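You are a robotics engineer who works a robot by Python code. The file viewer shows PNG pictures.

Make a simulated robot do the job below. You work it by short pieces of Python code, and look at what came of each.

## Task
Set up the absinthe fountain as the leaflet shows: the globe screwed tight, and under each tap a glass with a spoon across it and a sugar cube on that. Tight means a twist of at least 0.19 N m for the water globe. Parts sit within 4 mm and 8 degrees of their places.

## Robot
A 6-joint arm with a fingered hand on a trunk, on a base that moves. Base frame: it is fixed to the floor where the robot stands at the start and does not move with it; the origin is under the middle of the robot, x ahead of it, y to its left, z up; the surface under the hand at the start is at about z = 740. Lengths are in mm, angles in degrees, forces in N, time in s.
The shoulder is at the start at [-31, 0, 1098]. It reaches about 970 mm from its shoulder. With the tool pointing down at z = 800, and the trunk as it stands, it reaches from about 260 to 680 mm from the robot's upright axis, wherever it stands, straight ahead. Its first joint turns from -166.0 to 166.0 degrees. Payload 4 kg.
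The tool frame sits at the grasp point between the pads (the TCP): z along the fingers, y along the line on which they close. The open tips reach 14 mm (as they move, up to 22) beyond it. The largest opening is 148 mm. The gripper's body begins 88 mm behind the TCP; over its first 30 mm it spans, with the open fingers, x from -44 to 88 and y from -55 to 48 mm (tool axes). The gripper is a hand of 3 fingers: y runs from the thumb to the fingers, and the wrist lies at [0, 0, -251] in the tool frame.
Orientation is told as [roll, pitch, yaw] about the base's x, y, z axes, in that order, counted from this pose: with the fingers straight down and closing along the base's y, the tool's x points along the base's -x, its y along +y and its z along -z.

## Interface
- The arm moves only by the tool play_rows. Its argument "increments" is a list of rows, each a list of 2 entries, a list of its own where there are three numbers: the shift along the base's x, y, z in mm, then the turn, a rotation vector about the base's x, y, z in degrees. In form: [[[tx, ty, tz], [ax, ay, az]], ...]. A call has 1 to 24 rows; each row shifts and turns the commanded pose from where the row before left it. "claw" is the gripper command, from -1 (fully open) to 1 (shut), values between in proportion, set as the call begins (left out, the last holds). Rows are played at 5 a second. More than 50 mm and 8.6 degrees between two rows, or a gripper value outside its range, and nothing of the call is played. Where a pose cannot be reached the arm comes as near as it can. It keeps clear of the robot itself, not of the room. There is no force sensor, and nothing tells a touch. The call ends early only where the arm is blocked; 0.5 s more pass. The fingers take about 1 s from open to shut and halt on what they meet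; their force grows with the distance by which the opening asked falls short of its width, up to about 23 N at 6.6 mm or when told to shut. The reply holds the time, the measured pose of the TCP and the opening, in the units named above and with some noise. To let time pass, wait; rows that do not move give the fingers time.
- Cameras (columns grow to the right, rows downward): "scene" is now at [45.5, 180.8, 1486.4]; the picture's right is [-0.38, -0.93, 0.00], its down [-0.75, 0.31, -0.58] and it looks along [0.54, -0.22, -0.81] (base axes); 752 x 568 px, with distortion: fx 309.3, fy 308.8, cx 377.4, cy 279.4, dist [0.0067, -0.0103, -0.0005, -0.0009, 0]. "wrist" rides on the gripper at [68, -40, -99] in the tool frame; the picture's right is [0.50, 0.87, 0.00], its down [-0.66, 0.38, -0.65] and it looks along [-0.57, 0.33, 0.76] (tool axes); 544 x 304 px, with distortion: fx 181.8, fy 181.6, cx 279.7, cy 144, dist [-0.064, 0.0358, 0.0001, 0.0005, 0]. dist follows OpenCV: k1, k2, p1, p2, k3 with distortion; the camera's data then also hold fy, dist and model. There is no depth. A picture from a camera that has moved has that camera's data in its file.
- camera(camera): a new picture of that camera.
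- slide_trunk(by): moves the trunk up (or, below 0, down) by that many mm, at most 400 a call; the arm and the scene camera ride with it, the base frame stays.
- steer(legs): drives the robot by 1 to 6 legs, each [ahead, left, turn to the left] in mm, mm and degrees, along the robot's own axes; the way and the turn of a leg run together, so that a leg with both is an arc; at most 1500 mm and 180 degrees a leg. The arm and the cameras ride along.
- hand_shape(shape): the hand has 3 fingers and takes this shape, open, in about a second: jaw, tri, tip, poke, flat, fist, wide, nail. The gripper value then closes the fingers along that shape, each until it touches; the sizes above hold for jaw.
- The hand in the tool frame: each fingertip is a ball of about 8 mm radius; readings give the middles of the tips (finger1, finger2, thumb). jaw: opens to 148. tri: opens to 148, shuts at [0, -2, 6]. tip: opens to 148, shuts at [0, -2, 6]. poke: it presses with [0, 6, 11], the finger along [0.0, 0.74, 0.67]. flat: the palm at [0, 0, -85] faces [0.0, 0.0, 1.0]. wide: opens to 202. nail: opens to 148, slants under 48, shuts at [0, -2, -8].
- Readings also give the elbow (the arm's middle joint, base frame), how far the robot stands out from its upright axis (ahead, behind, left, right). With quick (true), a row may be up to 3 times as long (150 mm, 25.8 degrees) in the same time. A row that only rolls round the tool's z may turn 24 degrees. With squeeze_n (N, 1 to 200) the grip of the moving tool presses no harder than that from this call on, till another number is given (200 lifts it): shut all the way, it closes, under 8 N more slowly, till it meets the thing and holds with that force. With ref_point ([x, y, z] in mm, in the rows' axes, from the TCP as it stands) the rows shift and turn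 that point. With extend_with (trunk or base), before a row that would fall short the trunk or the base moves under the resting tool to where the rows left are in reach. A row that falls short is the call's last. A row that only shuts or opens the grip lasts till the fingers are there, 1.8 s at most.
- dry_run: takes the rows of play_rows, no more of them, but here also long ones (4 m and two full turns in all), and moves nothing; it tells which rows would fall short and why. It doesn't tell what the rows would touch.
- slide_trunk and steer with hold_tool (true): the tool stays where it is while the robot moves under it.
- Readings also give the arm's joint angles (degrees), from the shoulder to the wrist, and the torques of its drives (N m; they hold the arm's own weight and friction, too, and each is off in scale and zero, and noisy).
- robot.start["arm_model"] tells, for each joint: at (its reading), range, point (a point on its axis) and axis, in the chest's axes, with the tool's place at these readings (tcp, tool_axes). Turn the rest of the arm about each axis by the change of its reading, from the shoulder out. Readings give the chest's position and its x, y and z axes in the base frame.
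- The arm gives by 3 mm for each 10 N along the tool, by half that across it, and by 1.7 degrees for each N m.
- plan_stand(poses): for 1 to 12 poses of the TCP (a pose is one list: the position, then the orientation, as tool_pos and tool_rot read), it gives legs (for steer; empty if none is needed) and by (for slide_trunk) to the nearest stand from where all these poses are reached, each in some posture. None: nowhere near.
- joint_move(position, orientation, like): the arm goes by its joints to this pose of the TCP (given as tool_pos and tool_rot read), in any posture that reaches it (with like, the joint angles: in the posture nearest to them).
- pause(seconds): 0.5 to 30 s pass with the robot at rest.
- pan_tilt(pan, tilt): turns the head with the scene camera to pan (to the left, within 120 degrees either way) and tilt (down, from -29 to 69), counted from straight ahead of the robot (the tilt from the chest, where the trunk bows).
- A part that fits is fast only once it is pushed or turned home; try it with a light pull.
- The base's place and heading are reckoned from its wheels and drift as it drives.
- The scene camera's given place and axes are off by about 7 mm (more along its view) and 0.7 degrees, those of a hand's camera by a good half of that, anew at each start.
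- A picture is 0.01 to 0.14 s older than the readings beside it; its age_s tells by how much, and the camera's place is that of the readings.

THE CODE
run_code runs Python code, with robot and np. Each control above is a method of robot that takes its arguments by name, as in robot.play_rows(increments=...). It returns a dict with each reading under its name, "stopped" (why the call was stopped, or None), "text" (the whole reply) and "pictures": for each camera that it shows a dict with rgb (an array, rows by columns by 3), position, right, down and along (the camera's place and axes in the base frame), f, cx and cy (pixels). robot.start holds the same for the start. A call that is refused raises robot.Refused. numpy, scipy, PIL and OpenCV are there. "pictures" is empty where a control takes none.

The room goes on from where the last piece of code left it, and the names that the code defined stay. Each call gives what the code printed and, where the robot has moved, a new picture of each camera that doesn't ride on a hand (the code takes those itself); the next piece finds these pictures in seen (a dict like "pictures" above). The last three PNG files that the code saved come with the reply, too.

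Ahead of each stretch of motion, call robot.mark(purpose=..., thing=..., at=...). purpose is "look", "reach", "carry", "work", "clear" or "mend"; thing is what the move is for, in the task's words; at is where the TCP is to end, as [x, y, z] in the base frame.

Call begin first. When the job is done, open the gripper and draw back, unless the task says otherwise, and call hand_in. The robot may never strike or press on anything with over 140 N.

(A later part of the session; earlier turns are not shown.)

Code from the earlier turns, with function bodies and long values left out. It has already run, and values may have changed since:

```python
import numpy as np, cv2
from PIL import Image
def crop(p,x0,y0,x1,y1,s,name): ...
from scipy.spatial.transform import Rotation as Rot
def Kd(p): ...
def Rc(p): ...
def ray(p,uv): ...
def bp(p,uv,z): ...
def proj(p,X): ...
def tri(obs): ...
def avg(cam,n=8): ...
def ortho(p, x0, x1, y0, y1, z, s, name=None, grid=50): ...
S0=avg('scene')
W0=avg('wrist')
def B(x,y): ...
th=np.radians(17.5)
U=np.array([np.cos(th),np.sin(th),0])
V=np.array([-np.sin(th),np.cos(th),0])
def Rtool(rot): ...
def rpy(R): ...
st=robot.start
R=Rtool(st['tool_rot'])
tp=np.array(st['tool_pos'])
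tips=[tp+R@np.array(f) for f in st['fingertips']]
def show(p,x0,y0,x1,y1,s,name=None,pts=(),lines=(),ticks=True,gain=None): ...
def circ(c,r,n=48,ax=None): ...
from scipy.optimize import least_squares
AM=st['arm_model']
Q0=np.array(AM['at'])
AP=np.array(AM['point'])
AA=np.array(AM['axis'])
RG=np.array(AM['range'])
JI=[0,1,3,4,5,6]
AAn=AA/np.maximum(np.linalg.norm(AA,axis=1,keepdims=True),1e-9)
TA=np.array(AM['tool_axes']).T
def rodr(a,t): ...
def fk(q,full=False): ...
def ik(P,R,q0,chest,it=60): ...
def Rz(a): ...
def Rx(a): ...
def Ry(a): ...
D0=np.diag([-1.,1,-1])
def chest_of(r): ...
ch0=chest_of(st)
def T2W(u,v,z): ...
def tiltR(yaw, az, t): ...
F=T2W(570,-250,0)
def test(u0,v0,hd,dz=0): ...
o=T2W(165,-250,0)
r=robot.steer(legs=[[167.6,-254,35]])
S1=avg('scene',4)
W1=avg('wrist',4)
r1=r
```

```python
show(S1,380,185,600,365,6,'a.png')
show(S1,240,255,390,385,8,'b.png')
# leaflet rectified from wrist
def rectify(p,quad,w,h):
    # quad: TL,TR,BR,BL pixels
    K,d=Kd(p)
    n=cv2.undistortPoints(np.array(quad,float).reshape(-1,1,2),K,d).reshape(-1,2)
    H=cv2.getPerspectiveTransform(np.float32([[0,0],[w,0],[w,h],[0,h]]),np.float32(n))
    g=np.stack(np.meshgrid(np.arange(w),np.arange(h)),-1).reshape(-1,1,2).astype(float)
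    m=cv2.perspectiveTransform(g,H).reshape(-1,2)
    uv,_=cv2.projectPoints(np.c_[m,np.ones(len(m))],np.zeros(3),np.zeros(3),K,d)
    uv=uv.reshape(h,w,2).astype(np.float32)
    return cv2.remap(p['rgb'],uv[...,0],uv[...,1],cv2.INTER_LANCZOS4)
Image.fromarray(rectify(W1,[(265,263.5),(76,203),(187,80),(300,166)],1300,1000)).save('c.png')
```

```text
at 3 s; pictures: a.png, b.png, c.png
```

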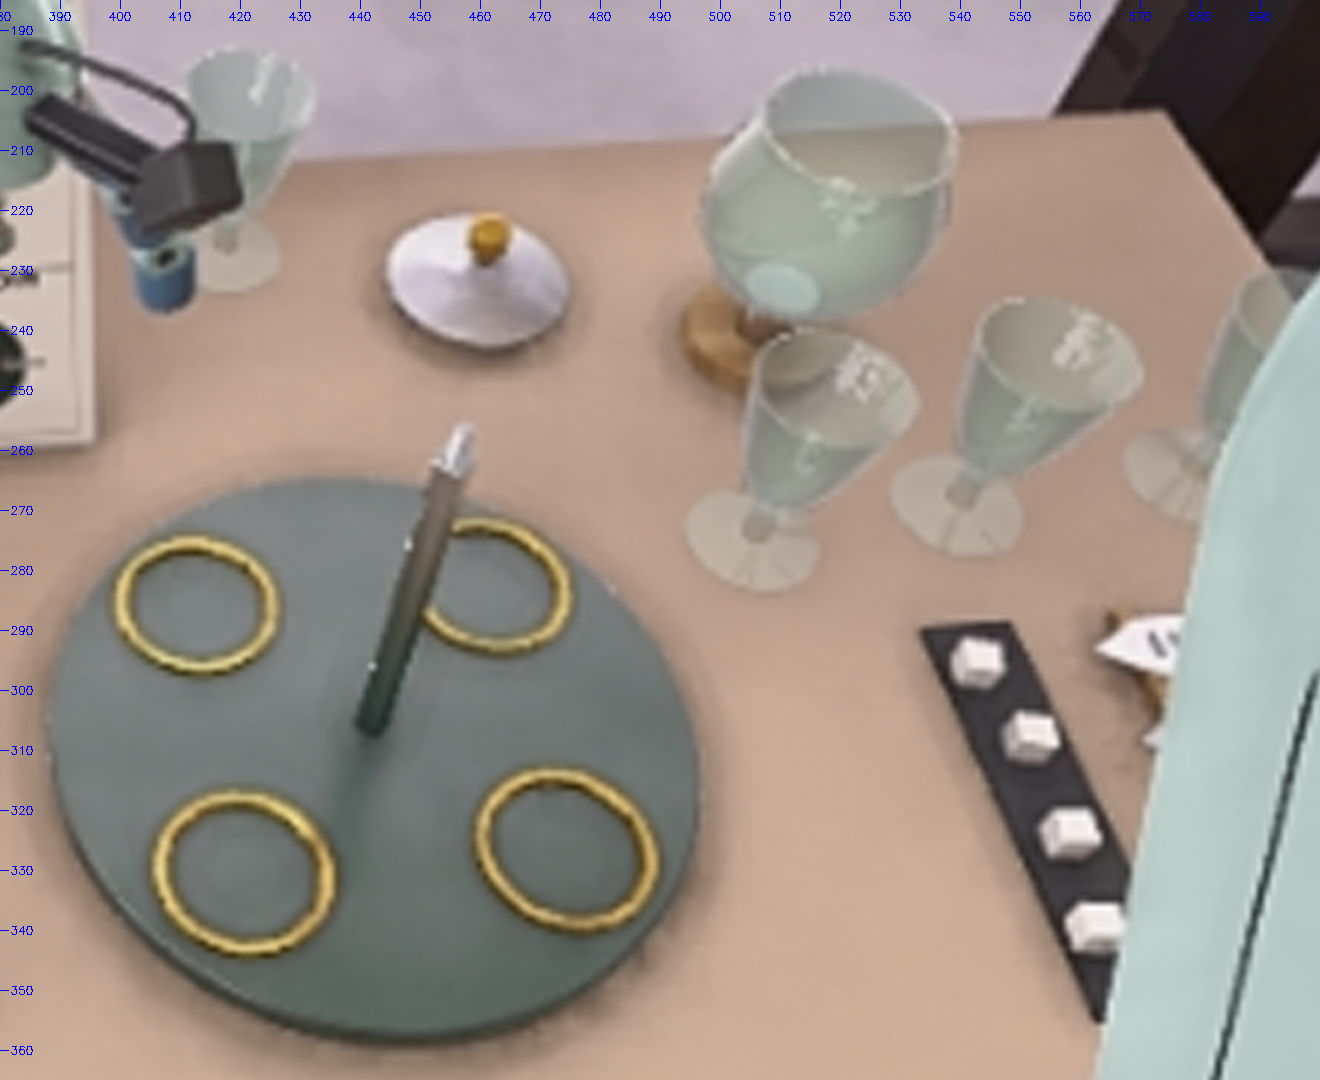

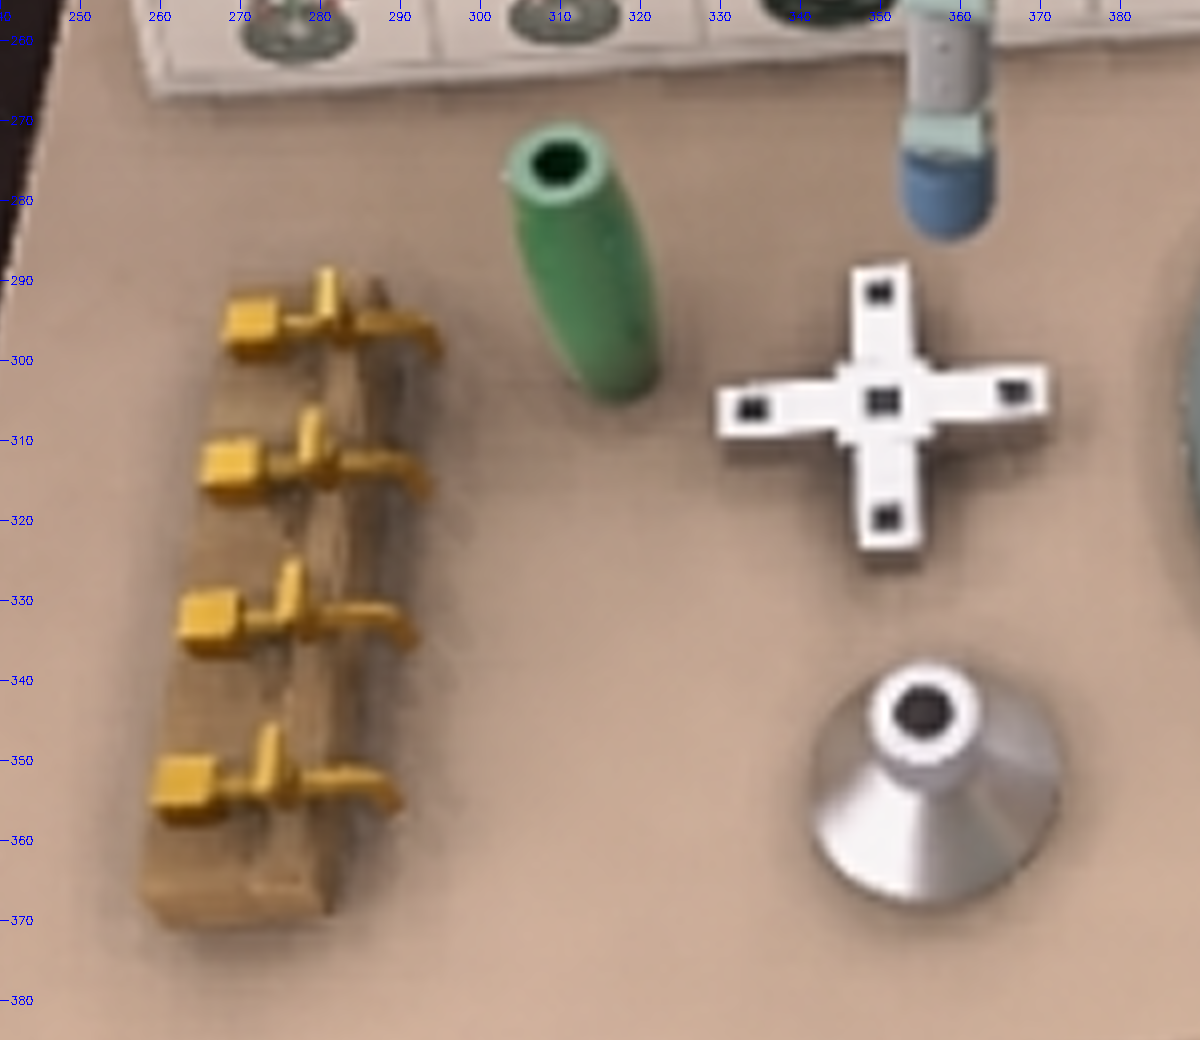

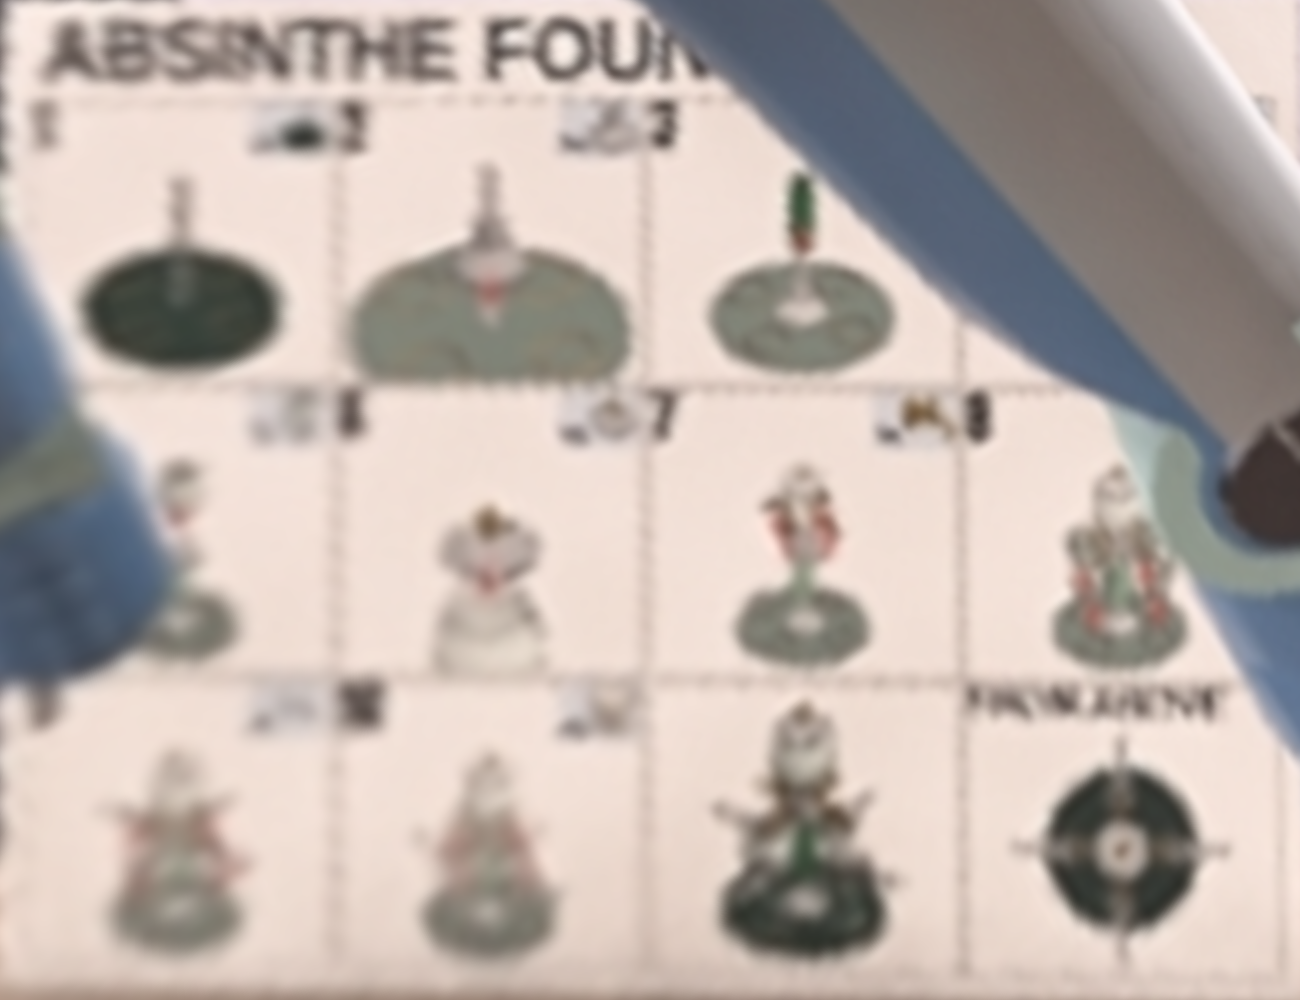

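```python
IM={};OB={}
def reg(name,p,cam,stand,r=None):
    p['cam']=cam;p['stand']=stand;p['name']=name
    if 'nom' not in p: p['nom']=(np.array(p['position'],float),Rc(p))
    if r is not None: p['tool']=(np.array(r['tool_pos'],float),Rtool(r['tool_rot']));p['tips']=np.array(r['fingertips'])
    IM[name]=p;OB.setdefault(name,{})
reg('S0',S0,'scene',0,st);reg('W0',W0,'wrist',0,st);reg('S1',S1,'scene',1,r1);reg('W1',W1,'wrist',1,r1)
def gray(p): return p['rgb'].astype(float).mean(2)
def dark(p,uv,rad,g=None):
    g=gray(p) if g is None else g
    c=np.array(uv,float)
    for it in range(5):
        ys,xs=np.mgrid[int(c[1]-rad-2):int(c[1]+rad+3),int(c[0]-rad-2):int(c[0]+rad+3)]
        ok=(ys>=0)&(xs>=0)&(ys<g.shape[0])&(xs<g.shape[1]);ys=ys[ok];xs=xs[ok]
        d=np.hypot(xs-c[0],ys-c[1]);m=d<=rad
        v=g[ys,xs];hi=np.percentile(v[m],85);lo=v[m].min()
        w=np.clip((hi-.25*(hi-lo)-v)/(.5*(hi-lo)),0,1)*m
        c=np.array([(w*xs).sum(),(w*ys).sum()])/w.sum()
    return c
def yel(p):
    a=p['rgb'].astype(float);return (a[...,0]+a[...,1])/2-a[...,2]
from scipy.ndimage import map_coordinates
def samp(g,uv): return map_coordinates(g,[uv[...,1],uv[...,0]],order=1,mode='nearest')
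def ringfit(p,uv,z=757,R=38,skip=None):
    c=bp(p,uv,z);g=yel(p)
    for it in range(3):
        pts=[]
        for a in np.radians(np.arange(0,360,6)):
            rs=np.linspace(R-10,R+10,41);P=c+np.outer(rs,[np.cos(a),np.sin(a),0]);q=proj(p,P)
            if q.min()<1: continue
            v=samp(g,q);w=np.clip(v-(v.max()+v.min())/2,0,None)
            if v.max()-v.min()<35 or w[0]>0 or w[-1]>0: continue
            pts.append((w@P)/w.sum())
        pts=np.array(pts)
        s=least_squares(lambda x:np.hypot(*(pts[:,:2]-x[:2]).T)-x[2],[c[0],c[1],R],loss='soft_l1',f_scale=.5)
        c[:2]=s.x[:2];R=s.x[2]
    return proj(p,c),R,len(pts),np.std(s.fun)
# cross holes: c centre, n near, f far, l left, r right (table frame)
for nm,d,rad in [('S0',dict(xc=(316.7,290),xn=(326.5,300),xf=(308.3,280),xl=(302.8,299),xr=(330.5,282),conetop=(346.3,313),coltop=(271,278.8)),3),
                 ('S1',dict(xc=(350.3,305),xn=(350.8,319.7),xf=(350,291.5),xl=(334,306.2),xr=(366.7,304),conetop=(355.4,344),coltop=(310,275.2)),3),
                 ('W0',dict(xc=(289,118),xn=(293.7,103),xf=(285.5,131.5),xl=(306,121),xr=(272,115.3),conetop=(300,72),coltop=(326,160.5)),3),
                 ('W1',dict(xc=(281,76.5),xn=(297,62.3),xf=(266.6,90),xl=(294,91),xr=(266.6,61.3),conetop=(332.5,28.5),coltop=(299.5,137.5)),3.5)]:
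    for k,uv in d.items():
        rr=rad*(1.65 if k in('conetop','coltop') else 1)
        if nm=='W1' and k=='conetop': rr=7.5
        OB[nm][k]=(dark(IM[nm],uv,rr),.3)
for nm,d in [('S0',dict(r0=(356,249.5),r1=(385.5,277),r2=(420,253.5),r3=(390,228.7))),('S1',dict(r0=(412.7,286),r1=(420.7,330.5),r2=(474.5,326.5),r3=(461.5,282.5))),('W0',dict(r0=(218.6,122),r1=(218.5,68.5))),('W1',dict(r0=(197,25.5)))]:
    for k,uv in d.items():
        f=ringfit(IM[nm],uv);print(nm,k,f);OB[nm][k]=(f[0],.3)
OB['S0'].update(tNL=((250.5,436),1),tNR=((544.8,211),1),tFR=((426.3,140.5),1),lBL=((201.3,307),1),lBR=((326,237),1),lTL=((126.3,206),1),lTR=((284.5,144.3),1))
OB['S1'].update(tNL=((219,400),1),tFR=((574,203.3),1),lBL=((259,267),1),lBR=((395.8,258.5),1),rodtop=((457.3,256.8),.7))
OB['W0'].update(tNL=((454,54.5),1),lBL=((355,169),1),lBR=((232.5,152.7),1),lTL=((358,268.5),1),lTR=((211.8,259),1))
OB['W1'].update(lBL=((300.5,166),1),lBR=((187,80),1),lTL=((265.5,263.5),1),lTR=((76,203),1))
CAL=dict(scene=np.zeros(6),wrist=np.zeros(6));STD={0:np.zeros(3),1:np.zeros(3)};REF=1;PT={}
def corr(p,cal=None,std=None,ex=None):
    cal=CAL[p['cam']] if cal is None else cal;std=STD[p['stand']] if std is None else std
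    o,R=p['nom']
    if ex is not None: cal=cal+ex
    o=o+R@cal[:3];R=R@Rot.from_rotvec(np.radians(cal[3:])).as_matrix()
    Z=Rz(std[2]);piv=np.array([600,0,0]);o=Z@(o-piv)+piv+[std[0],std[1],0]
    return o,Z@R
def apply(p):
    o,R=corr(p,ex=p.get('ex'));p['position']=o;p['right'],p['down'],p['along']=R.T
def fproj(p,o,R,X):
    Xc=(X-o)@R;x=Xc[...,0]/Xc[...,2];y=Xc[...,1]/Xc[...,2];k1,k2,p1,p2,k3=p['dist'];r2=x*x+y*y
    f=1+k1*r2+k2*r2*r2
    return np.stack([p['f']*(x*f+2*p1*x*y+p2*(r2+2*x*x))+p['cx'],p['fy']*(y*f+p1*(r2+2*y*y)+2*p2*x*y)+p['cy']],-1)
GROUPS=[['xc','xn','xf','xl','xr'],['r0','r1','r2','r3'],['tNL','tNR','tFR']]
EXTRA=[]
def BA(verbose=True,exs=(.25,.06)):
    ims=[n for n in IM if OB[n]]
    cnt={}
    for n in ims:
        for k in OB[n]: cnt.setdefault(k,[]).append(n)
    names=[k for k in cnt if len(cnt[k])>=2]
    for k in names:
        if k not in PT: PT[k]=tri([(IM[n],OB[n][k][0]) for n in cnt[k]])[0]
    sts=[s for s in STD if s!=REF];ix={k:i for i,k in enumerate(names)}
    x0=np.r_[CAL['scene'],CAL['wrist'],np.concatenate([STD[s] for s in sts]),np.zeros(6*len(ims)),np.concatenate([PT[k] for k in names])]
    a=12+3*len(sts);b=a+6*len(ims)
    def un(x): return dict(scene=x[:6],wrist=x[6:12]),{**{s:x[12+3*i:15+3*i] for i,s in enumerate(sts)},REF:np.zeros(3)},x[a:b].reshape(-1,6),x[b:].reshape(-1,3)
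    pre=[]
    for n in ims:
        ks=[k for k in OB[n] if k in ix];pre.append((ks,[ix[k] for k in ks],np.array([OB[n][k][0] for k in ks],float).reshape(-1,2),np.array([OB[n][k][1] for k in ks])))
    def res(x,det=False):
        cal,std,ex,P=un(x);out=[]
        for n,e,(ks,ii,uv,sg) in zip(ims,ex,pre):
            if not ks: continue
            p=IM[n];o,R=corr(p,cal[p['cam']],std[p['stand']],e)
            d=fproj(p,o,R,P[ii])-uv;out.append((d/sg[:,None]).ravel())
            if det: print(n,'rms %.2f'%np.sqrt(np.mean(d**2)),{k:tuple(np.round(v,1).tolist()) for k,v,s in zip(ks,d,sg) if np.abs(v).max()>2*s})
        out+= [cal['scene']/[7,7,9,.8,.8,.8],cal['wrist']/[3.5,3.5,4.5,.45,.45,.45],(ex/np.repeat(exs,3)).ravel()]+[std[s]/[8,8,1] for s in sts]
        for g in GROUPS:
            z=np.array([P[ix[k],2] for k in g if k in ix])
            if len(z): out.append((z-z.mean())/.2)
        for f in EXTRA: out.append(f(cal,lambda k:P[ix[k]]))
        return np.concatenate(out)
    s=least_squares(res,x0,loss='soft_l1',x_scale='jac')
    cal,std,ex,P=un(s.x);CAL.update(cal);STD.update(std)
    for k in names: PT[k]=P[ix[k]]
    for n,e in zip(ims,ex): IM[n]['ex']=e
    for p in IM.values(): apply(p)
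    sd=np.sqrt(np.diag(np.linalg.pinv(s.jac.T@s.jac)))
    if verbose:
        res(s.x,True);print('cal',CAL,'sd',sd[:12],'std',STD)
        for k in names: print(k,PT[k],sd[b+3*ix[k]:b+3*ix[k]+3])
BA()
```

```text
S0 r0 (array([356.04, 249.22]), np.float64(35.52640581148773), 36, np.float64(0.3092821664526174))
S0 r1 (array([385.4 , 277.09]), np.float64(35.312820632351546), 60, np.float64(0.18169380352764689))
S0 r2 (array([420.16, 253.52]), np.float64(35.33257351630205), 60, np.float64(0.15929682617775015))
S0 r3 (array([389.99, 228.68]), np.float64(34.93879571508129), 46, np.float64(0.4292936106787863))
S1 r0 (array([412.63, 285.66]), np.float64(35.48994802517005), 60, np.float64(0.18038350319531585))
S1 r1 (array([420.54, 330.23]), np.float64(35.59300237736595), 60, np.float64(0.11548035633606292))
S1 r2 (array([474.23, 326.29]), np.float64(35.699496259642), 60, np.float64(0.13558893460556756))
S1 r3 (array([461.3 , 282.32]), np.float64(35.711122582363636), 44, np.float64(0.22818014081007817))
W0 r0 (array([218.76, 122.52]), np.float64(35.79265928233039), 60, np.float64(0.3834607413860393))
W0 r1 (array([218.41,  69.58]), np.float64(36.045599405771654), 60, np.float64(0.14492585572840436))
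W1 r0 (array([196.97,  27.12]), np.float64(36.12113167505254), 49, np.float64(0.1469428801327133))
S0 rms 0.21 {}
W0 rms 0.23 {}
S1 rms 0.27 {}
W1 rms 0.22 {}
cal {'scene': array([-7.09,  2.26,  1.66,  0.29, -0.86, -0.48]), 'wrist': array([-0.8 , -0.58, -2.16, -0.39,  0.13,  0.21])} sd [5.59 4.59 8.64 0.29 0.38 0.42 3.46 3.32 4.81 0.3  0.38 0.4 ] std {0: array([-1.34,  4.07,  0.56]), 1: array([0., 0., 0.])}
xc [552.84 179.31 773.31] [ 4.79  5.24 10.41]
xn [511.01 165.55 773.31] [ 4.36  5.04 10.41]
xf [594.25 193.68 773.32] [ 5.33  5.48 10.41]
xl [538.63 221.3  773.31] [ 4.69  5.77 10.41]
xr [566.97 138.19 773.31] [ 4.93  4.82 10.41]
conetop [434.78 127.83 807.61] [3.95 4.62 9.63]
coltop [555.11 277.41 871.38] [4.83 6.54 8.57]
r0 [655.93  30.11 772.87] [ 6.24  4.56 10.86]
r1 [525.55 -14.4  772.87] [ 4.52  4.48 10.86]
r2 [ 570.24 -145.07  772.87] [ 5.45  5.93 10.86]
r3 [700.6  -99.88 772.87] [ 7.29  5.58 10.86]
tNL [249.88 402.98 752.15] [ 6.21  9.18 11.53]
tFR [1157.14 -454.61  752.15] [20.45 13.63 11.53]
lBL [618.36 485.49 760.3 ] [ 7.27 11.02 12.16]
lBR [750.16 100.92 762.07] [10.81  5.28 14.37]
lTL [ 754.43  528.26 1016.3 ] [ 8.96 11.63  7.06]
lTR [ 888.93  144.44 1011.82] [13.17  6.04  7.2 ]
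at 3 s; pictures: none, as the robot has not moved
```

```python
CMD=dict(P=np.array(r1['tool_pos'],float),R=Rtool(r1['tool_rot']));LAST=r1;STAND=1
def down(yaw): return Rz(yaw)@D0
def mkrows(wps,v=45,w=8.4,ease=True,start=None):
    P0,R0=(CMD['P'],CMD['R']) if start is None else start
    segs=[];P,R=P0,R0
    for wp in wps:
        P1=np.array(wp[0],float);R1=R if len(wp)<2 or wp[1] is None else wp[1];vv=wp[2] if len(wp)>2 else v
        rv=Rot.from_matrix(R1@R.T).as_rotvec()
        d=max(np.linalg.norm(P1-P)/vv,np.degrees(np.linalg.norm(rv))/w,1e-6)
        segs.append((P,R,P1,rv,d));P,R=P1,R1
    T=sum(s[4] for s in segs)
    if ease and T>2:
        n=int(np.ceil(T+1));wt=np.ones(n);wt[0]=wt[-1]=.5
    else:
        n=int(np.ceil(T-1e-6)) or 1;wt=np.ones(n)
    ts=np.cumsum(wt)/wt.sum()*T
    poses=[]
    for t in ts:
        for s in segs:
            if t<=s[4]+1e-9 or s is segs[-1]:
                f=min(1,t/s[4]);poses.append((s[0]+f*(s[2]-s[0]),Rot.from_rotvec(f*s[3]).as_matrix()@s[1]));break
            t-=s[4]
    rows=[];P,R=P0,R0
    for P1,R1 in poses:
        rows.append([(P1-P).tolist(),np.degrees(Rot.from_matrix(R1@R.T).as_rotvec()).tolist()]);P,R=P1,R1
    return rows,poses
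def brief(r):
    R=Rtool(r['tool_rot'])
    print('t',r['clock'],'pos',r['tool_pos'],'rot',r['tool_rot'],'err',np.array(r['tool_pos'])-CMD['P'],np.degrees(Rot.from_matrix(R@CMD['R'].T).as_rotvec()),'w',r['width'],'STOP' if r['stopped'] else '',r['stopped'] or '')
    print('  tips',r['fingertips'],'q',r['joint angles'],'tau',r['joint torques'])
def cl(w): return float(np.clip(1-2*w/148,-1,1))
def play(rows,poses,quiet=False,**kw):
    global LAST
    for i in range(0,len(rows),24):
        r=robot.play_rows(increments=rows[i:i+24],**kw);LAST=r
        CMD['P'],CMD['R']=poses[min(i+23,len(rows)-1)]
        if r['stopped']:
            print(r['text']);CMD['P']=np.array(r['tool_pos'],float);CMD['R']=Rtool(r['tool_rot']);raise RuntimeError('stopped')
    if not quiet: brief(r)
    return r
def go(wps,v=45,w=8.4,ease=True,width=None,quiet=False,**kw):
    rows,poses=mkrows(wps,v,w,ease)
    if width is not None: kw['claw']=cl(width)
    return play(rows,poses,quiet,**kw)
def grip(width,sq=None):
    kw=dict(claw=cl(width))
    if sq: kw['squeeze_n']=sq
    return play([[[0,0,0],[0,0,0]]],[(CMD['P'],CMD['R'])],**kw)
def dry(wps,**k):
    rows,poses=mkrows(wps,**k)
    while len(rows)>24:
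        k['v']=k.get('v',45)*1.3;k['w']=k.get('w',8.4)*1.3;rows,poses=mkrows([w[:2] for w in wps],**k)
    print(robot.dry_run(increments=rows)['text'])
def snap(name,cams='SW',n=3):
    out=[]
    for c in cams:
        cam=dict(S='scene',W='wrist')[c];p=avg(cam,n);reg(c+name,p,cam,STAND,LAST);apply(p);out.append(p)
    return out if len(out)>1 else out[0]
dry([([470,125,960],down(-25)),([435,128,860],down(-76)),([435,128,800],down(-76))])
robot.mark(purpose='reach',thing='fountain foot (cone)',at=[435,128,800])
go([([470,125,960],down(-25))])
print(LAST['text']);print(LAST['pictures'].keys())
S2,W2=snap('2')
show(W2,0,0,544,304,2.5,'a.png',pts=list(PT.values()))
```

```text
every row is in reach
fingertips at the last pose, as now bent (base frame): [[458.0, 208.0, 793.0], [493.0, 70.0, 793.0], [356.0, 109.0, 793.0]]
t 5.1 pos [470.2, 126.8, 957.9] rot [-0.1, -0.2, -24.8] err [ 0.2  1.8 -2.1] [-0.17 -0.14  0.2 ] w 147.9  
  tips [[70.8, 41.8, 5.5], [-71.3, 41.5, 6.3], [0.9, -81.7, 6.6]] q [-15.9, 10.8, 0.0, 118.0, -3.9, 42.7, -10.8] tau [0.28, -13.84, -0.66, -5.4, 0.09, 0.09, -0.08]
clock: 5.1
tool_pos: [470.2, 126.8, 957.9]
tool_rot: [-0.1, -0.2, -24.8]
width: 147.9
shape: jaw
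fingertips: [[70.8, 41.8, 5.5], [-71.3, 41.5, 6.3], [0.9, -81.7, 6.6]]
joint angles: [-15.9, 10.8, 0.0, 118.0, -3.9, 42.7, -10.8]
joint torques: [0.28, -13.84, -0.66, -5.4, 0.09, 0.09, -0.08]
elbow: [314.0, -82.7, 1438.4]
joints allow a turn about the tool's z of: [180.0, -160.0]
trunk travel left (down, up): [-250.0, 67.0]
robot x, y, heading: [231.5, -183.1, 35.6]
stands out: [459.0, 293.0, 353.0, 260.0]
chest position: [179.2, -216.8, 1102.6]
chest axes: [[0.8019, 0.5772, -0.1542], [-0.5842, 0.8116, 0.0], [0.1251, 0.0901, 0.988]]
head pan, tilt: [-22.2, 54.4]
dict_keys([])
at 5 s; pictures: scene, a.png
```

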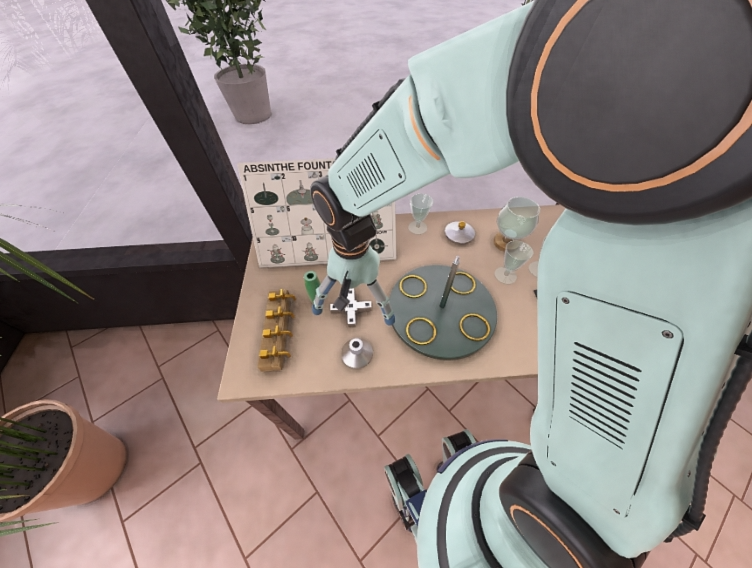

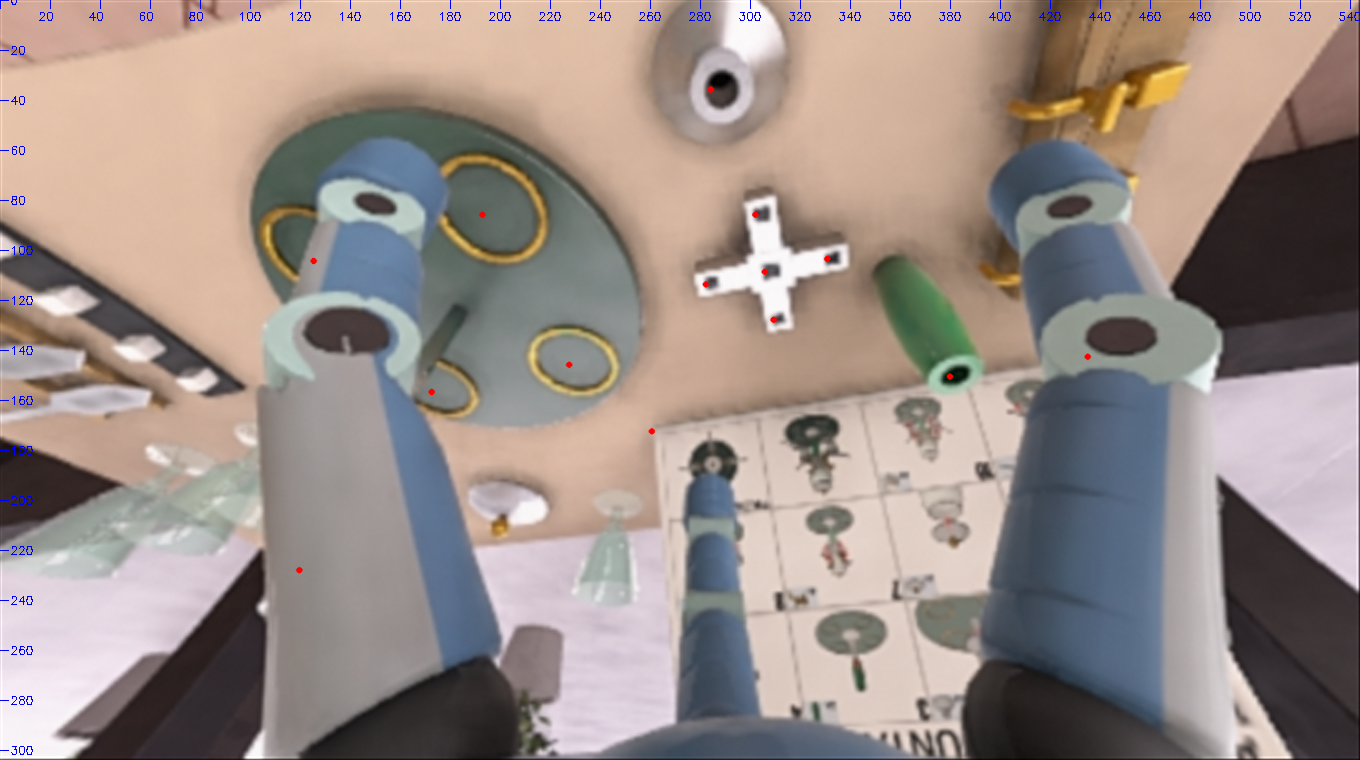

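```python
def hole(p,X,half,thr=.5):
    # centroid of the region darker than the surrounding top face, measured in the plane of the face
    c=np.array(X,float)
    for it in range(4):
        a=np.linspace(-half,half,61);A,Bq=np.meshgrid(a,a);m=np.hypot(A,Bq)<=half
        P=c+np.stack([A[m],Bq[m],0*A[m]],1);v=samp(gray(p),proj(p,P))
        rr=np.hypot(A[m],Bq[m]);hi=np.percentile(v[rr>.8*half],60);lo=np.percentile(v,12)
        w=np.clip((lo+(thr+.2)*(hi-lo)-v)/(.4*(hi-lo)),0,1)
        c=(w@P)/w.sum()
    return proj(p,c),w.sum()*(a[1]-a[0])**2
def obs(nm,keys,seed={}):
    p=IM[nm]
    for k in keys:
        X=PT[k] if k not in seed else bp(p,seed[k],PT[k][2])
        if k[0]=='r' and len(k)==2:
            f=ringfit(p,proj(p,X),z=X[2],R=35);OB[nm][k]=(f[0],.3);print(nm,k,f)
        else:
            f=hole(p,X,12 if k in('conetop','coltop') else 8.5);OB[nm][k]=(f[0],.3);print(nm,k,f)
XS=['xc','xn','xf','xl','xr']
obs('W2',XS+['conetop','coltop','r0','r1'],dict(conetop=(288.5,35.5),coltop=(382.5,150)))
OB['W2']['lBR']=((261.3,171),1)
BA()
```

```text
W2 xc (array([308.38, 108.24]), np.float64(112.70579221674657))
W2 xn (array([304.73,  85.54]), np.float64(89.59547783429758))
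W2 xf (array([311.23, 127.41]), np.float64(77.63136927367368))
W2 xl (array([333.02, 103.2 ]), np.float64(81.95028061629674))
W2 xr (array([284.43, 112.95]), np.float64(83.7486649307075))
W2 conetop (array([288.58,  35.62]), np.float64(212.62710711044429))
W2 coltop (array([382.14, 150.03]), np.float64(192.8438196875436))
W2 r0 (array([229.46, 144.99]), np.float64(34.59205590318659), 60, np.float64(0.2656473620519391))
W2 r1 (array([196.14,  84.78]), np.float64(34.42384867584419), 51, np.float64(0.23540719488783232))
S0 rms 0.23 {}
W0 rms 0.23 {}
S1 rms 0.27 {}
W1 rms 0.27 {}
W2 rms 0.22 {}
cal {'scene': array([-7.93,  2.42, -2.27,  0.34, -0.82, -0.3 ]), 'wrist': array([-4.12, -0.24, -0.46, -0.48,  0.15,  0.26])} sd [4.9  4.06 5.4  0.26 0.36 0.41 1.91 2.66 3.03 0.22 0.35 0.4 ] std {0: array([-3.71,  6.06,  0.45]), 1: array([0., 0., 0.])}
xc [557.38 182.18 766.34] [1.24 1.   5.02]
xn [514.91 168.19 766.35] [1.02 0.86 5.02]
xf [599.56 196.44 766.36] [1.53 1.23 5.02]
xl [543.08 224.73 766.36] [1.19 1.04 5.03]
xr [571.51 140.13 766.35] [1.41 1.07 5.02]
conetop [437.41 130.3  800.47] [0.94 1.07 4.88]
coltop [559.8  281.42 866.26] [1.46 1.56 4.53]
r0 [661.95  30.17 765.35] [2.14 1.87 4.84]
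r1 [529.03 -14.49 765.34] [1.87 1.82 4.84]
r2 [ 573.91 -147.34  765.34] [3.1  2.92 4.85]
r3 [ 706.56 -102.01  765.34] [3.4  2.94 4.85]
tNL [250.39 409.81 745.75] [2.98 4.   7.02]
tFR [1166.72 -462.84  745.75] [15.02  9.77  7.03]
lBL [624.02 491.84 754.88] [4.57 5.09 7.79]
lBR [757.26 101.43 754.65] [6.72 2.7  8.74]
lTL [ 761.83  534.5  1014.3 ] [5.29 5.36 5.15]
lTR [ 896.14  145.15 1009.57] [9.19 3.87 5.42]
at 5 s; pictures: none, as the robot has not moved
```

```python
go([([437.4,128.7,850],down(-76))],width=64)
S3,W3=snap('3')
show(W3,0,0,544,304,2.5,'a.png',pts=list(PT.values()))
def tipsW(r=None):
    r=r or LAST
    return np.array(r['tool_pos'])+np.array(r['fingertips'])@Rtool(r['tool_rot']).T
show(S3,290,250,430,380,8,'b.png',pts=list(tipsW())+[PT['conetop']])
```

```text
t 7.2 pos [440.0, 130.1, 851.0] rot [0.2, -0.3, -76.0] err [2.6 1.4 1. ] [-0.24 -0.27  0.  ] w 57.4  
  tips [[28.0, 16.9, 4.8], [-29.0, 17.1, 5.2], [-0.5, -37.4, 5.1]] q [-19.1, 22.8, 0.0, 124.0, -7.6, 25.0, 47.6] tau [-0.12, -15.91, -0.35, -3.83, 0.11, -0.04, -0.14]
at 7 s; pictures: scene, a.png, b.png
```

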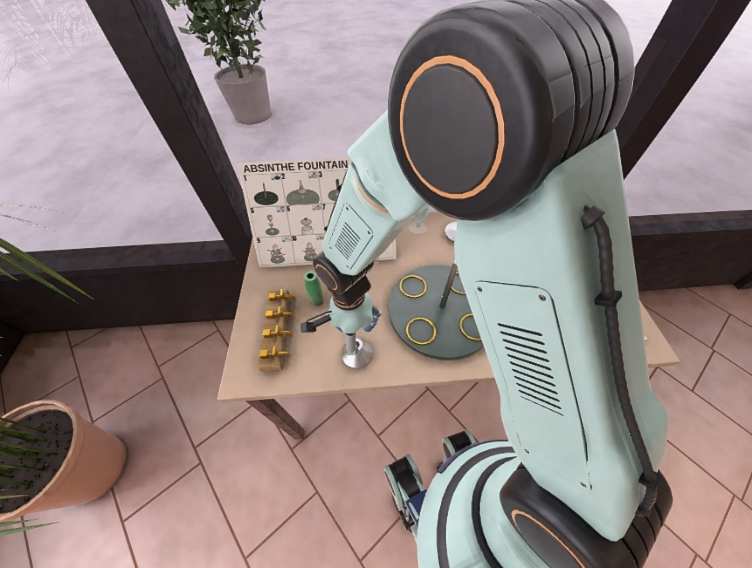

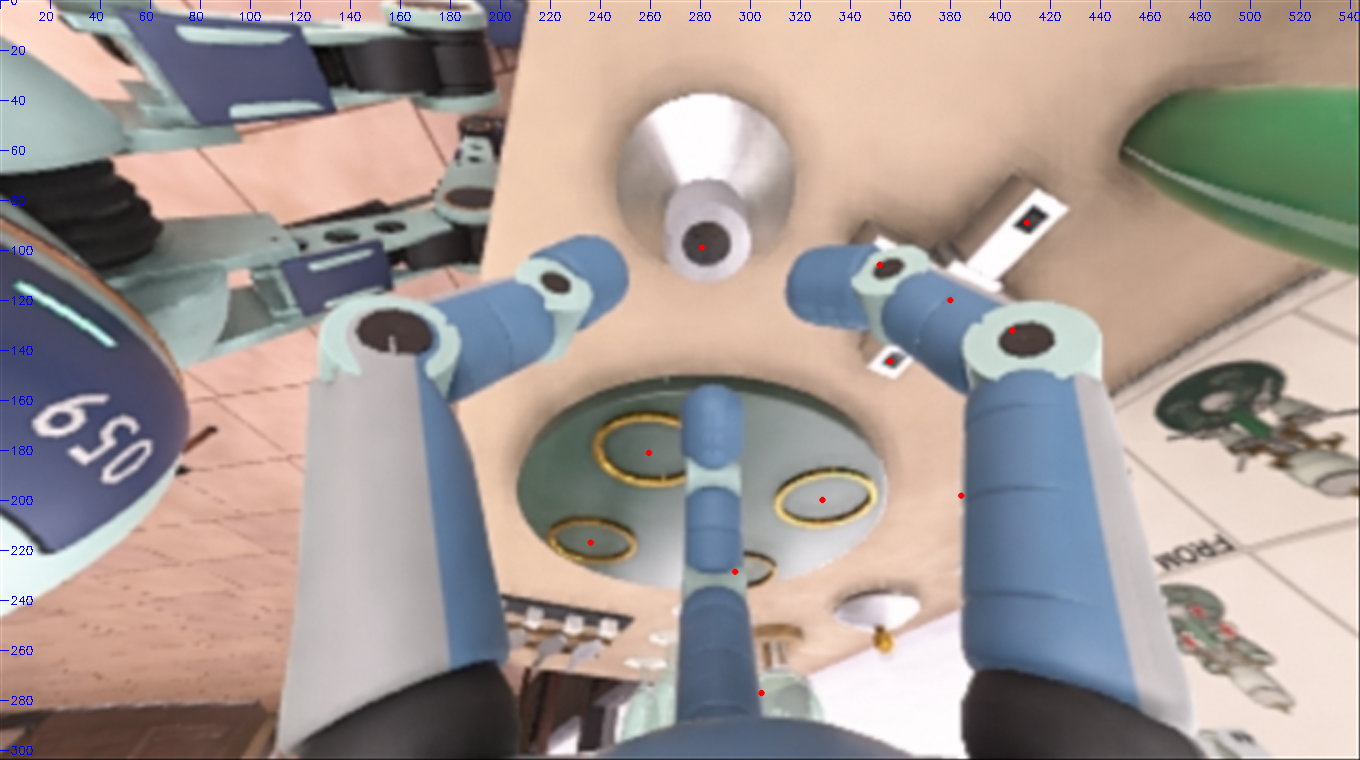

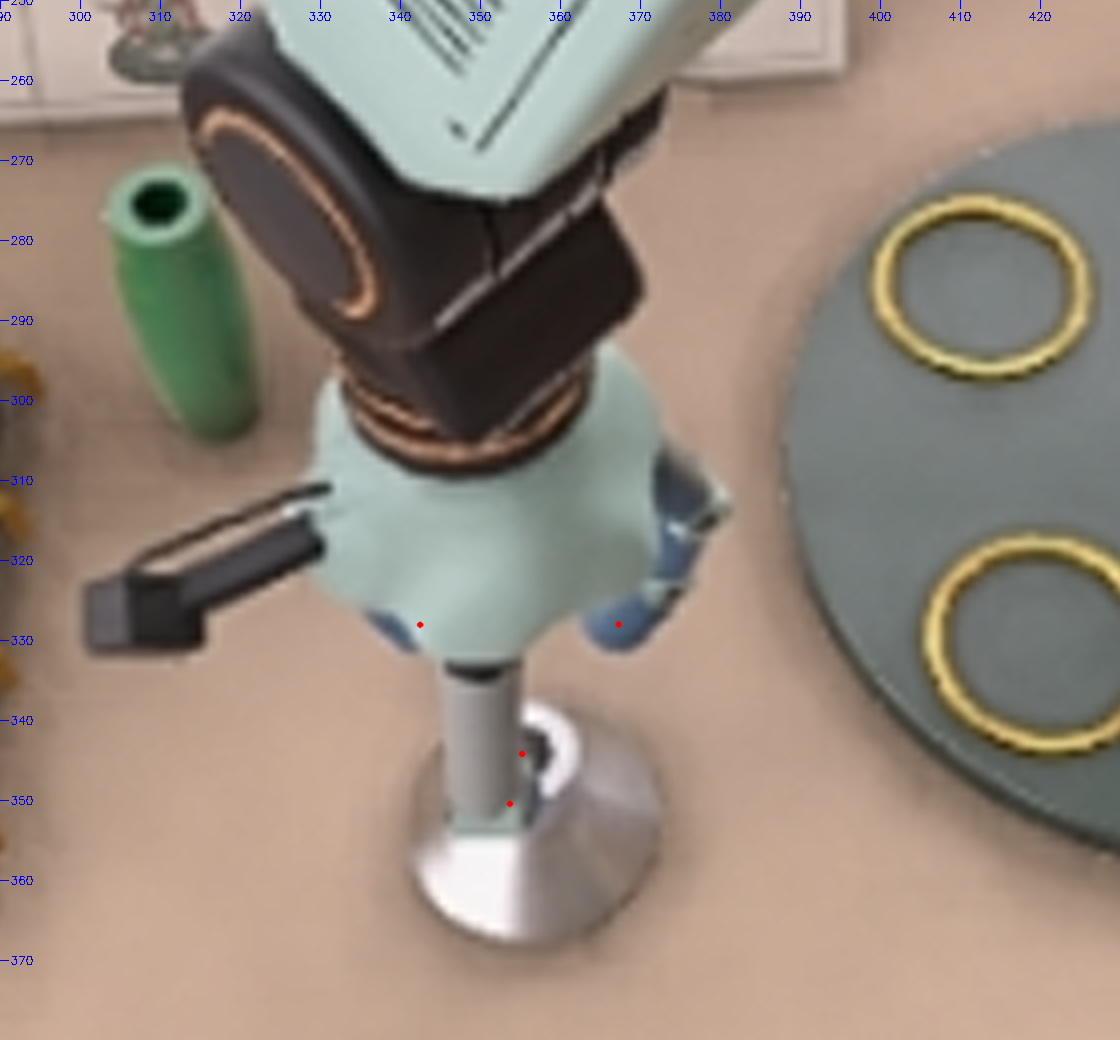

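```python
obs('W3',['conetop','xl','xr','r0','r1','r2'],dict(conetop=(282.5,97.5),xl=(412.5,88),xr=(357,143.5)))
OB['W2']['knob']=((199.7,210.5),.8);OB['W3']['knob']=((353,255.5),.8);OB['S1']['knob']=((461.5,224.7),.7);OB['W1']['knob']=((19,25),2)
BA()
def zon(p,uv,xy):
    v=ray(p,uv)[0];o=p['position'];t=((np.array(xy)-o[:2])@v[:2])/(v[:2]@v[:2]);X=o+t*v
    return X[2],np.cross(np.r_[v[:2]/np.linalg.norm(v[:2]),0],np.r_[X[:2]-xy,0])[2]
FC=np.mean([PT['r%d'%i] for i in range(4)],0);print('FC',FC,[ (np.degrees(np.arctan2(*(PT['r%d'%i]-FC)[1::-1])),np.linalg.norm(PT['r%d'%i]-FC)) for i in range(4)])
print('rod top',zon(S1,(457.3,256.8),FC[:2]),'shoulder',zon(S1,(454.8,264),FC[:2]),'foot',zon(S1,(442,305.5),FC[:2]))
c=PT['conetop']
show(W3,230,25,340,130,9,'a.png',lines=[circ(c,8.5),circ(c,16),circ(c-[0,0,16],16),circ(c-[0,0,55],40)])
show(S2,425,245,480,320,14,'b.png',lines=[circ([*FC[:2],z],7) for z in (760,940,960,980)])
```

```text
W3 conetop (array([282.28,  97.52]), np.float64(236.53052343662893))
W3 xl (array([412.23,  87.97]), np.float64(101.59382424753278))
W3 xr (array([358.44, 143.14]), np.float64(105.88485821113078))
W3 r0 (array([329.98, 200.07]), np.float64(35.668299150333084), 60, np.float64(0.3040523074881649))
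W3 r1 (array([260.4 , 180.88]), np.float64(35.42067453875084), 42, np.float64(0.38318600925078034))
W3 r2 (array([236.68, 216.88]), np.float64(35.119681581252976), 38, np.float64(0.6180131353950107))
S0 rms 0.23 {}
W0 rms 0.26 {}
S1 rms 0.30 {}
W1 rms 0.47 {}
W2 rms 0.24 {}
W3 rms 0.24 {'xr': (-0.8, 0.3)}
cal {'scene': array([-9.91,  3.14, -3.03,  0.45, -0.7 , -0.39]), 'wrist': array([-3.93,  0.6 ,  0.62, -0.44,  0.02,  0.15])} sd [4.41 3.71 4.45 0.22 0.33 0.36 1.06 2.57 2.95 0.18 0.28 0.34] std {0: array([-3.96,  6.7 ,  0.48]), 1: array([0., 0., 0.])}
xc [559.14 182.87 764.61] [0.94 0.86 4.2 ]
xn [516.53 168.79 764.62] [0.77 0.67 4.2 ]
xf [601.47 197.21 764.63] [1.16 1.12 4.2 ]
xl [544.71 225.37 764.63] [0.95 0.82 4.2 ]
xr [573.46 141.09 764.58] [1.07 0.91 4.2 ]
conetop [438.64 130.71 799.2 ] [0.59 0.71 4.1 ]
coltop [561.27 282.52 864.94] [1.27 1.34 4.13]
r0 [663.39  30.49 765.3 ] [1.53 1.49 4.09]
r1 [530.28 -14.25 765.28] [1.52 1.16 4.09]
r2 [ 575.19 -147.61  765.29] [2.53 1.97 4.09]
r3 [ 708.41 -102.13  765.28] [2.74 2.23 4.1 ]
tNL [251.13 411.03 743.01] [2.44 3.48 6.13]
tFR [1176.14 -467.04  743.01] [12.39  8.04  6.14]
lBL [625.93 493.51 752.44] [4.3  4.59 6.98]
lBR [759.86 101.94 753.21] [6.49 2.54 8.37]
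lTL [ 763.56  536.9  1012.9 ] [4.74 4.69 4.78]
lTR [ 899.11  146.54 1009.17] [8.84 3.61 5.18]
knob [924.46 -81.39 785.1 ] [6.44 3.87 5.39]
FC [619.32 -58.37 765.29] [(np.float64(63.62124608908632), np.float64(99.19279915395181)), (np.float64(153.63803716286236), np.float64(99.37646421237073)), (np.float64(-116.31041697145703), np.float64(99.54880527085783)), (np.float64(-26.156482427582397), np.float64(99.25847384075479))]
rod top (np.float64(968.2602203406849), np.float64(-0.45169939368825235)) shoulder (np.float64(942.9654691561872), np.float64(0.04347641924686671)) foot (np.float64(763.1843040656493), np.float64(-0.4823328682841413))
at 7 s; pictures: a.png, b.png
```

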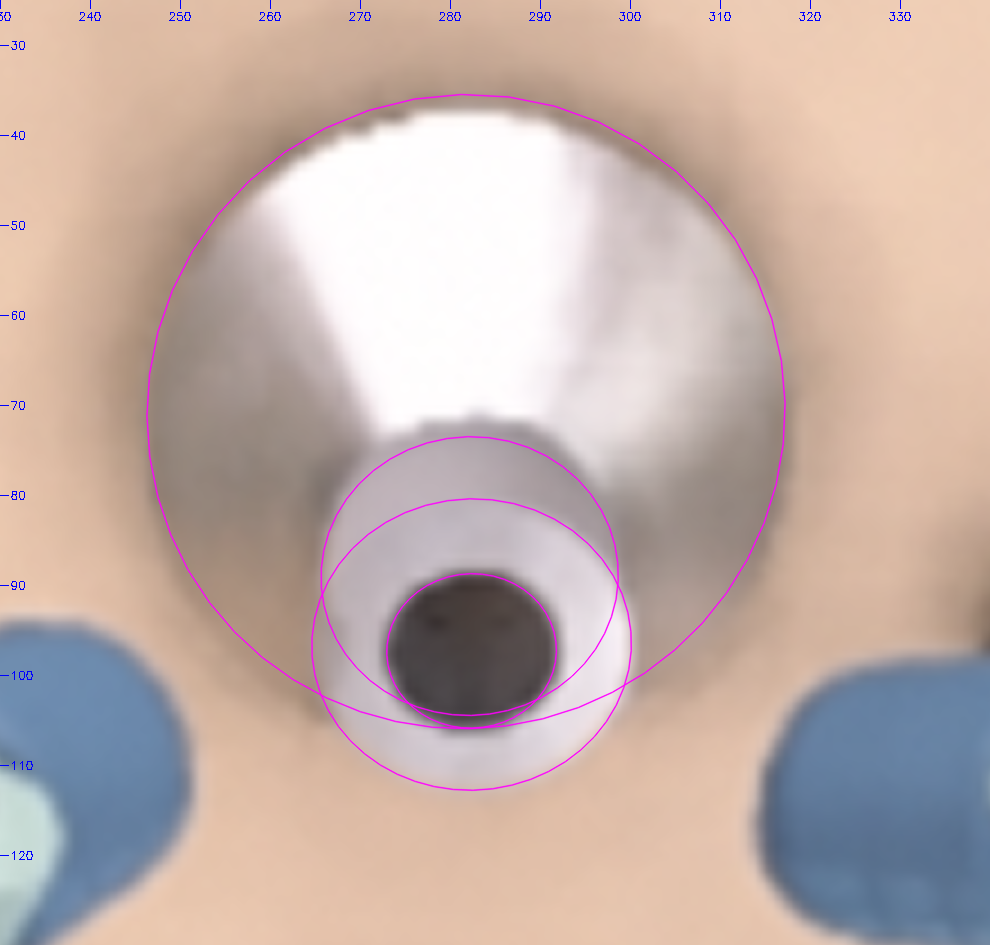

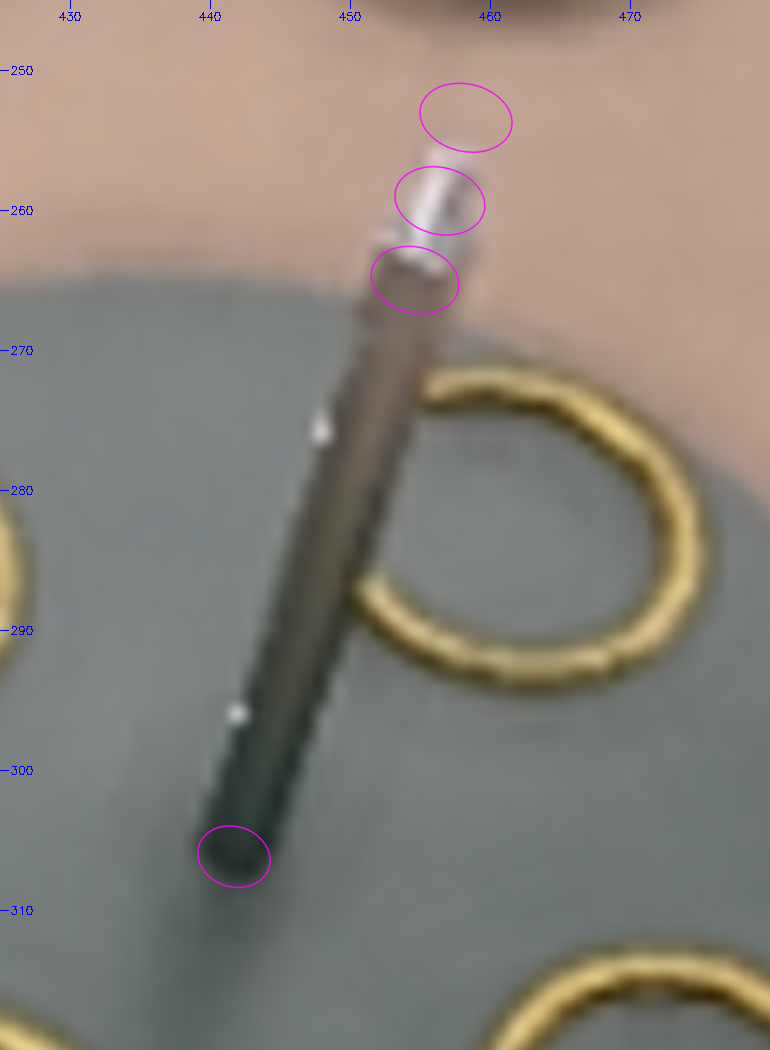

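```python
def blue(p):
    a=p['rgb'].astype(float);return a[...,2]-a[...,0]
def edgepts(p,c,a0,a1,r0,r1,g,n=14):
    out=[]
    for a in np.radians(np.linspace(a0,a1,n)):
        rs=np.linspace(r0,r1,80);q=np.array(c)+np.outer(rs,[np.cos(a),np.sin(a)]);v=samp(g,q)
        d=np.gradient(v);i=np.argmax(-d);w=np.clip(-d-.5*(-d[i]),0,None)*(np.abs(rs-rs[i])<2.5)
        out.append((w@q)/w.sum())
    return np.array(out)
gB=lambda p:-gray(p)+blue(p)
DE={}
DE['W3']=[edgepts(W3,(330,114),120,270,9,22,gB(W3)),edgepts(W3,(285,166),190,350,6,18,-gB(W3)*0+blue(W3)),edgepts(W3,(236,109),-90,50,9,22,gB(W3))]
DE['W2']=[edgepts(W2,(420,77),170,300,12,32,blue(W2)),edgepts(W1,(283,199),200,340,5,15,blue(W2)),edgepts(W2,(156,77),-120,5,12,32,blue(W2))]
def sph(c,r,o,n=60):
    d=c-o;L=np.linalg.norm(d);d=d/L;e1=np.cross(d,[0,0,1.]);e1/=np.linalg.norm(e1);e2=np.cross(d,e1)
    return circ(c-d*r*r/L,r*np.sqrt(1-r*r/L/L),n,np.c_[e1,e2,d])
for nm in DE:
    p=IM[nm];tp_,R_=p['tool']
    for i,E in enumerate(DE[nm]):
        v=ray(p,E)
        s=least_squares(lambda x:np.arccos(v@(x[:3]/np.linalg.norm(x[:3])))-np.arcsin(10/np.linalg.norm(x[:3])),v.mean(0)*130)
        print(nm,i,(p['position']+s.x-tp_)@R_,p['tips'][i],np.std(s.fun)*182)
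    show(p,110,40,470,230,3.6,nm+'.png',pts=list(np.vstack(DE[nm])),lines=[sph(tp_+R_@t,10,p['position']) for t in p['tips']])
print((W3['position']-W3['tool'][0])@W3['tool'][1])
```

```text
W3 0 [29.53 15.64 -2.8 ] [28.  16.9  4.8] 0.2464431434204092
W3 1 [-25.34  15.72  -2.55] [-29.   17.1   5.2] 0.14025461863326277
W3 2 [  1.79 -36.48  -0.72] [ -0.5 -37.4   5.1] 0.13078992466096825
W2 0 [71.37 42.86  0.63] [70.8 41.8  5.5] 1.6216390440906026
W2 1 [-83.48  48.07   8.03] [-71.3  41.5   6.3] 0.11112688204691243
W2 2 [ -0.35 -82.49  -0.26] [  0.9 -81.7   6.6] 0.122332092364386
[ 65.96 -41.56 -98.62]
at 7 s; pictures: W3.png, W2.png
```

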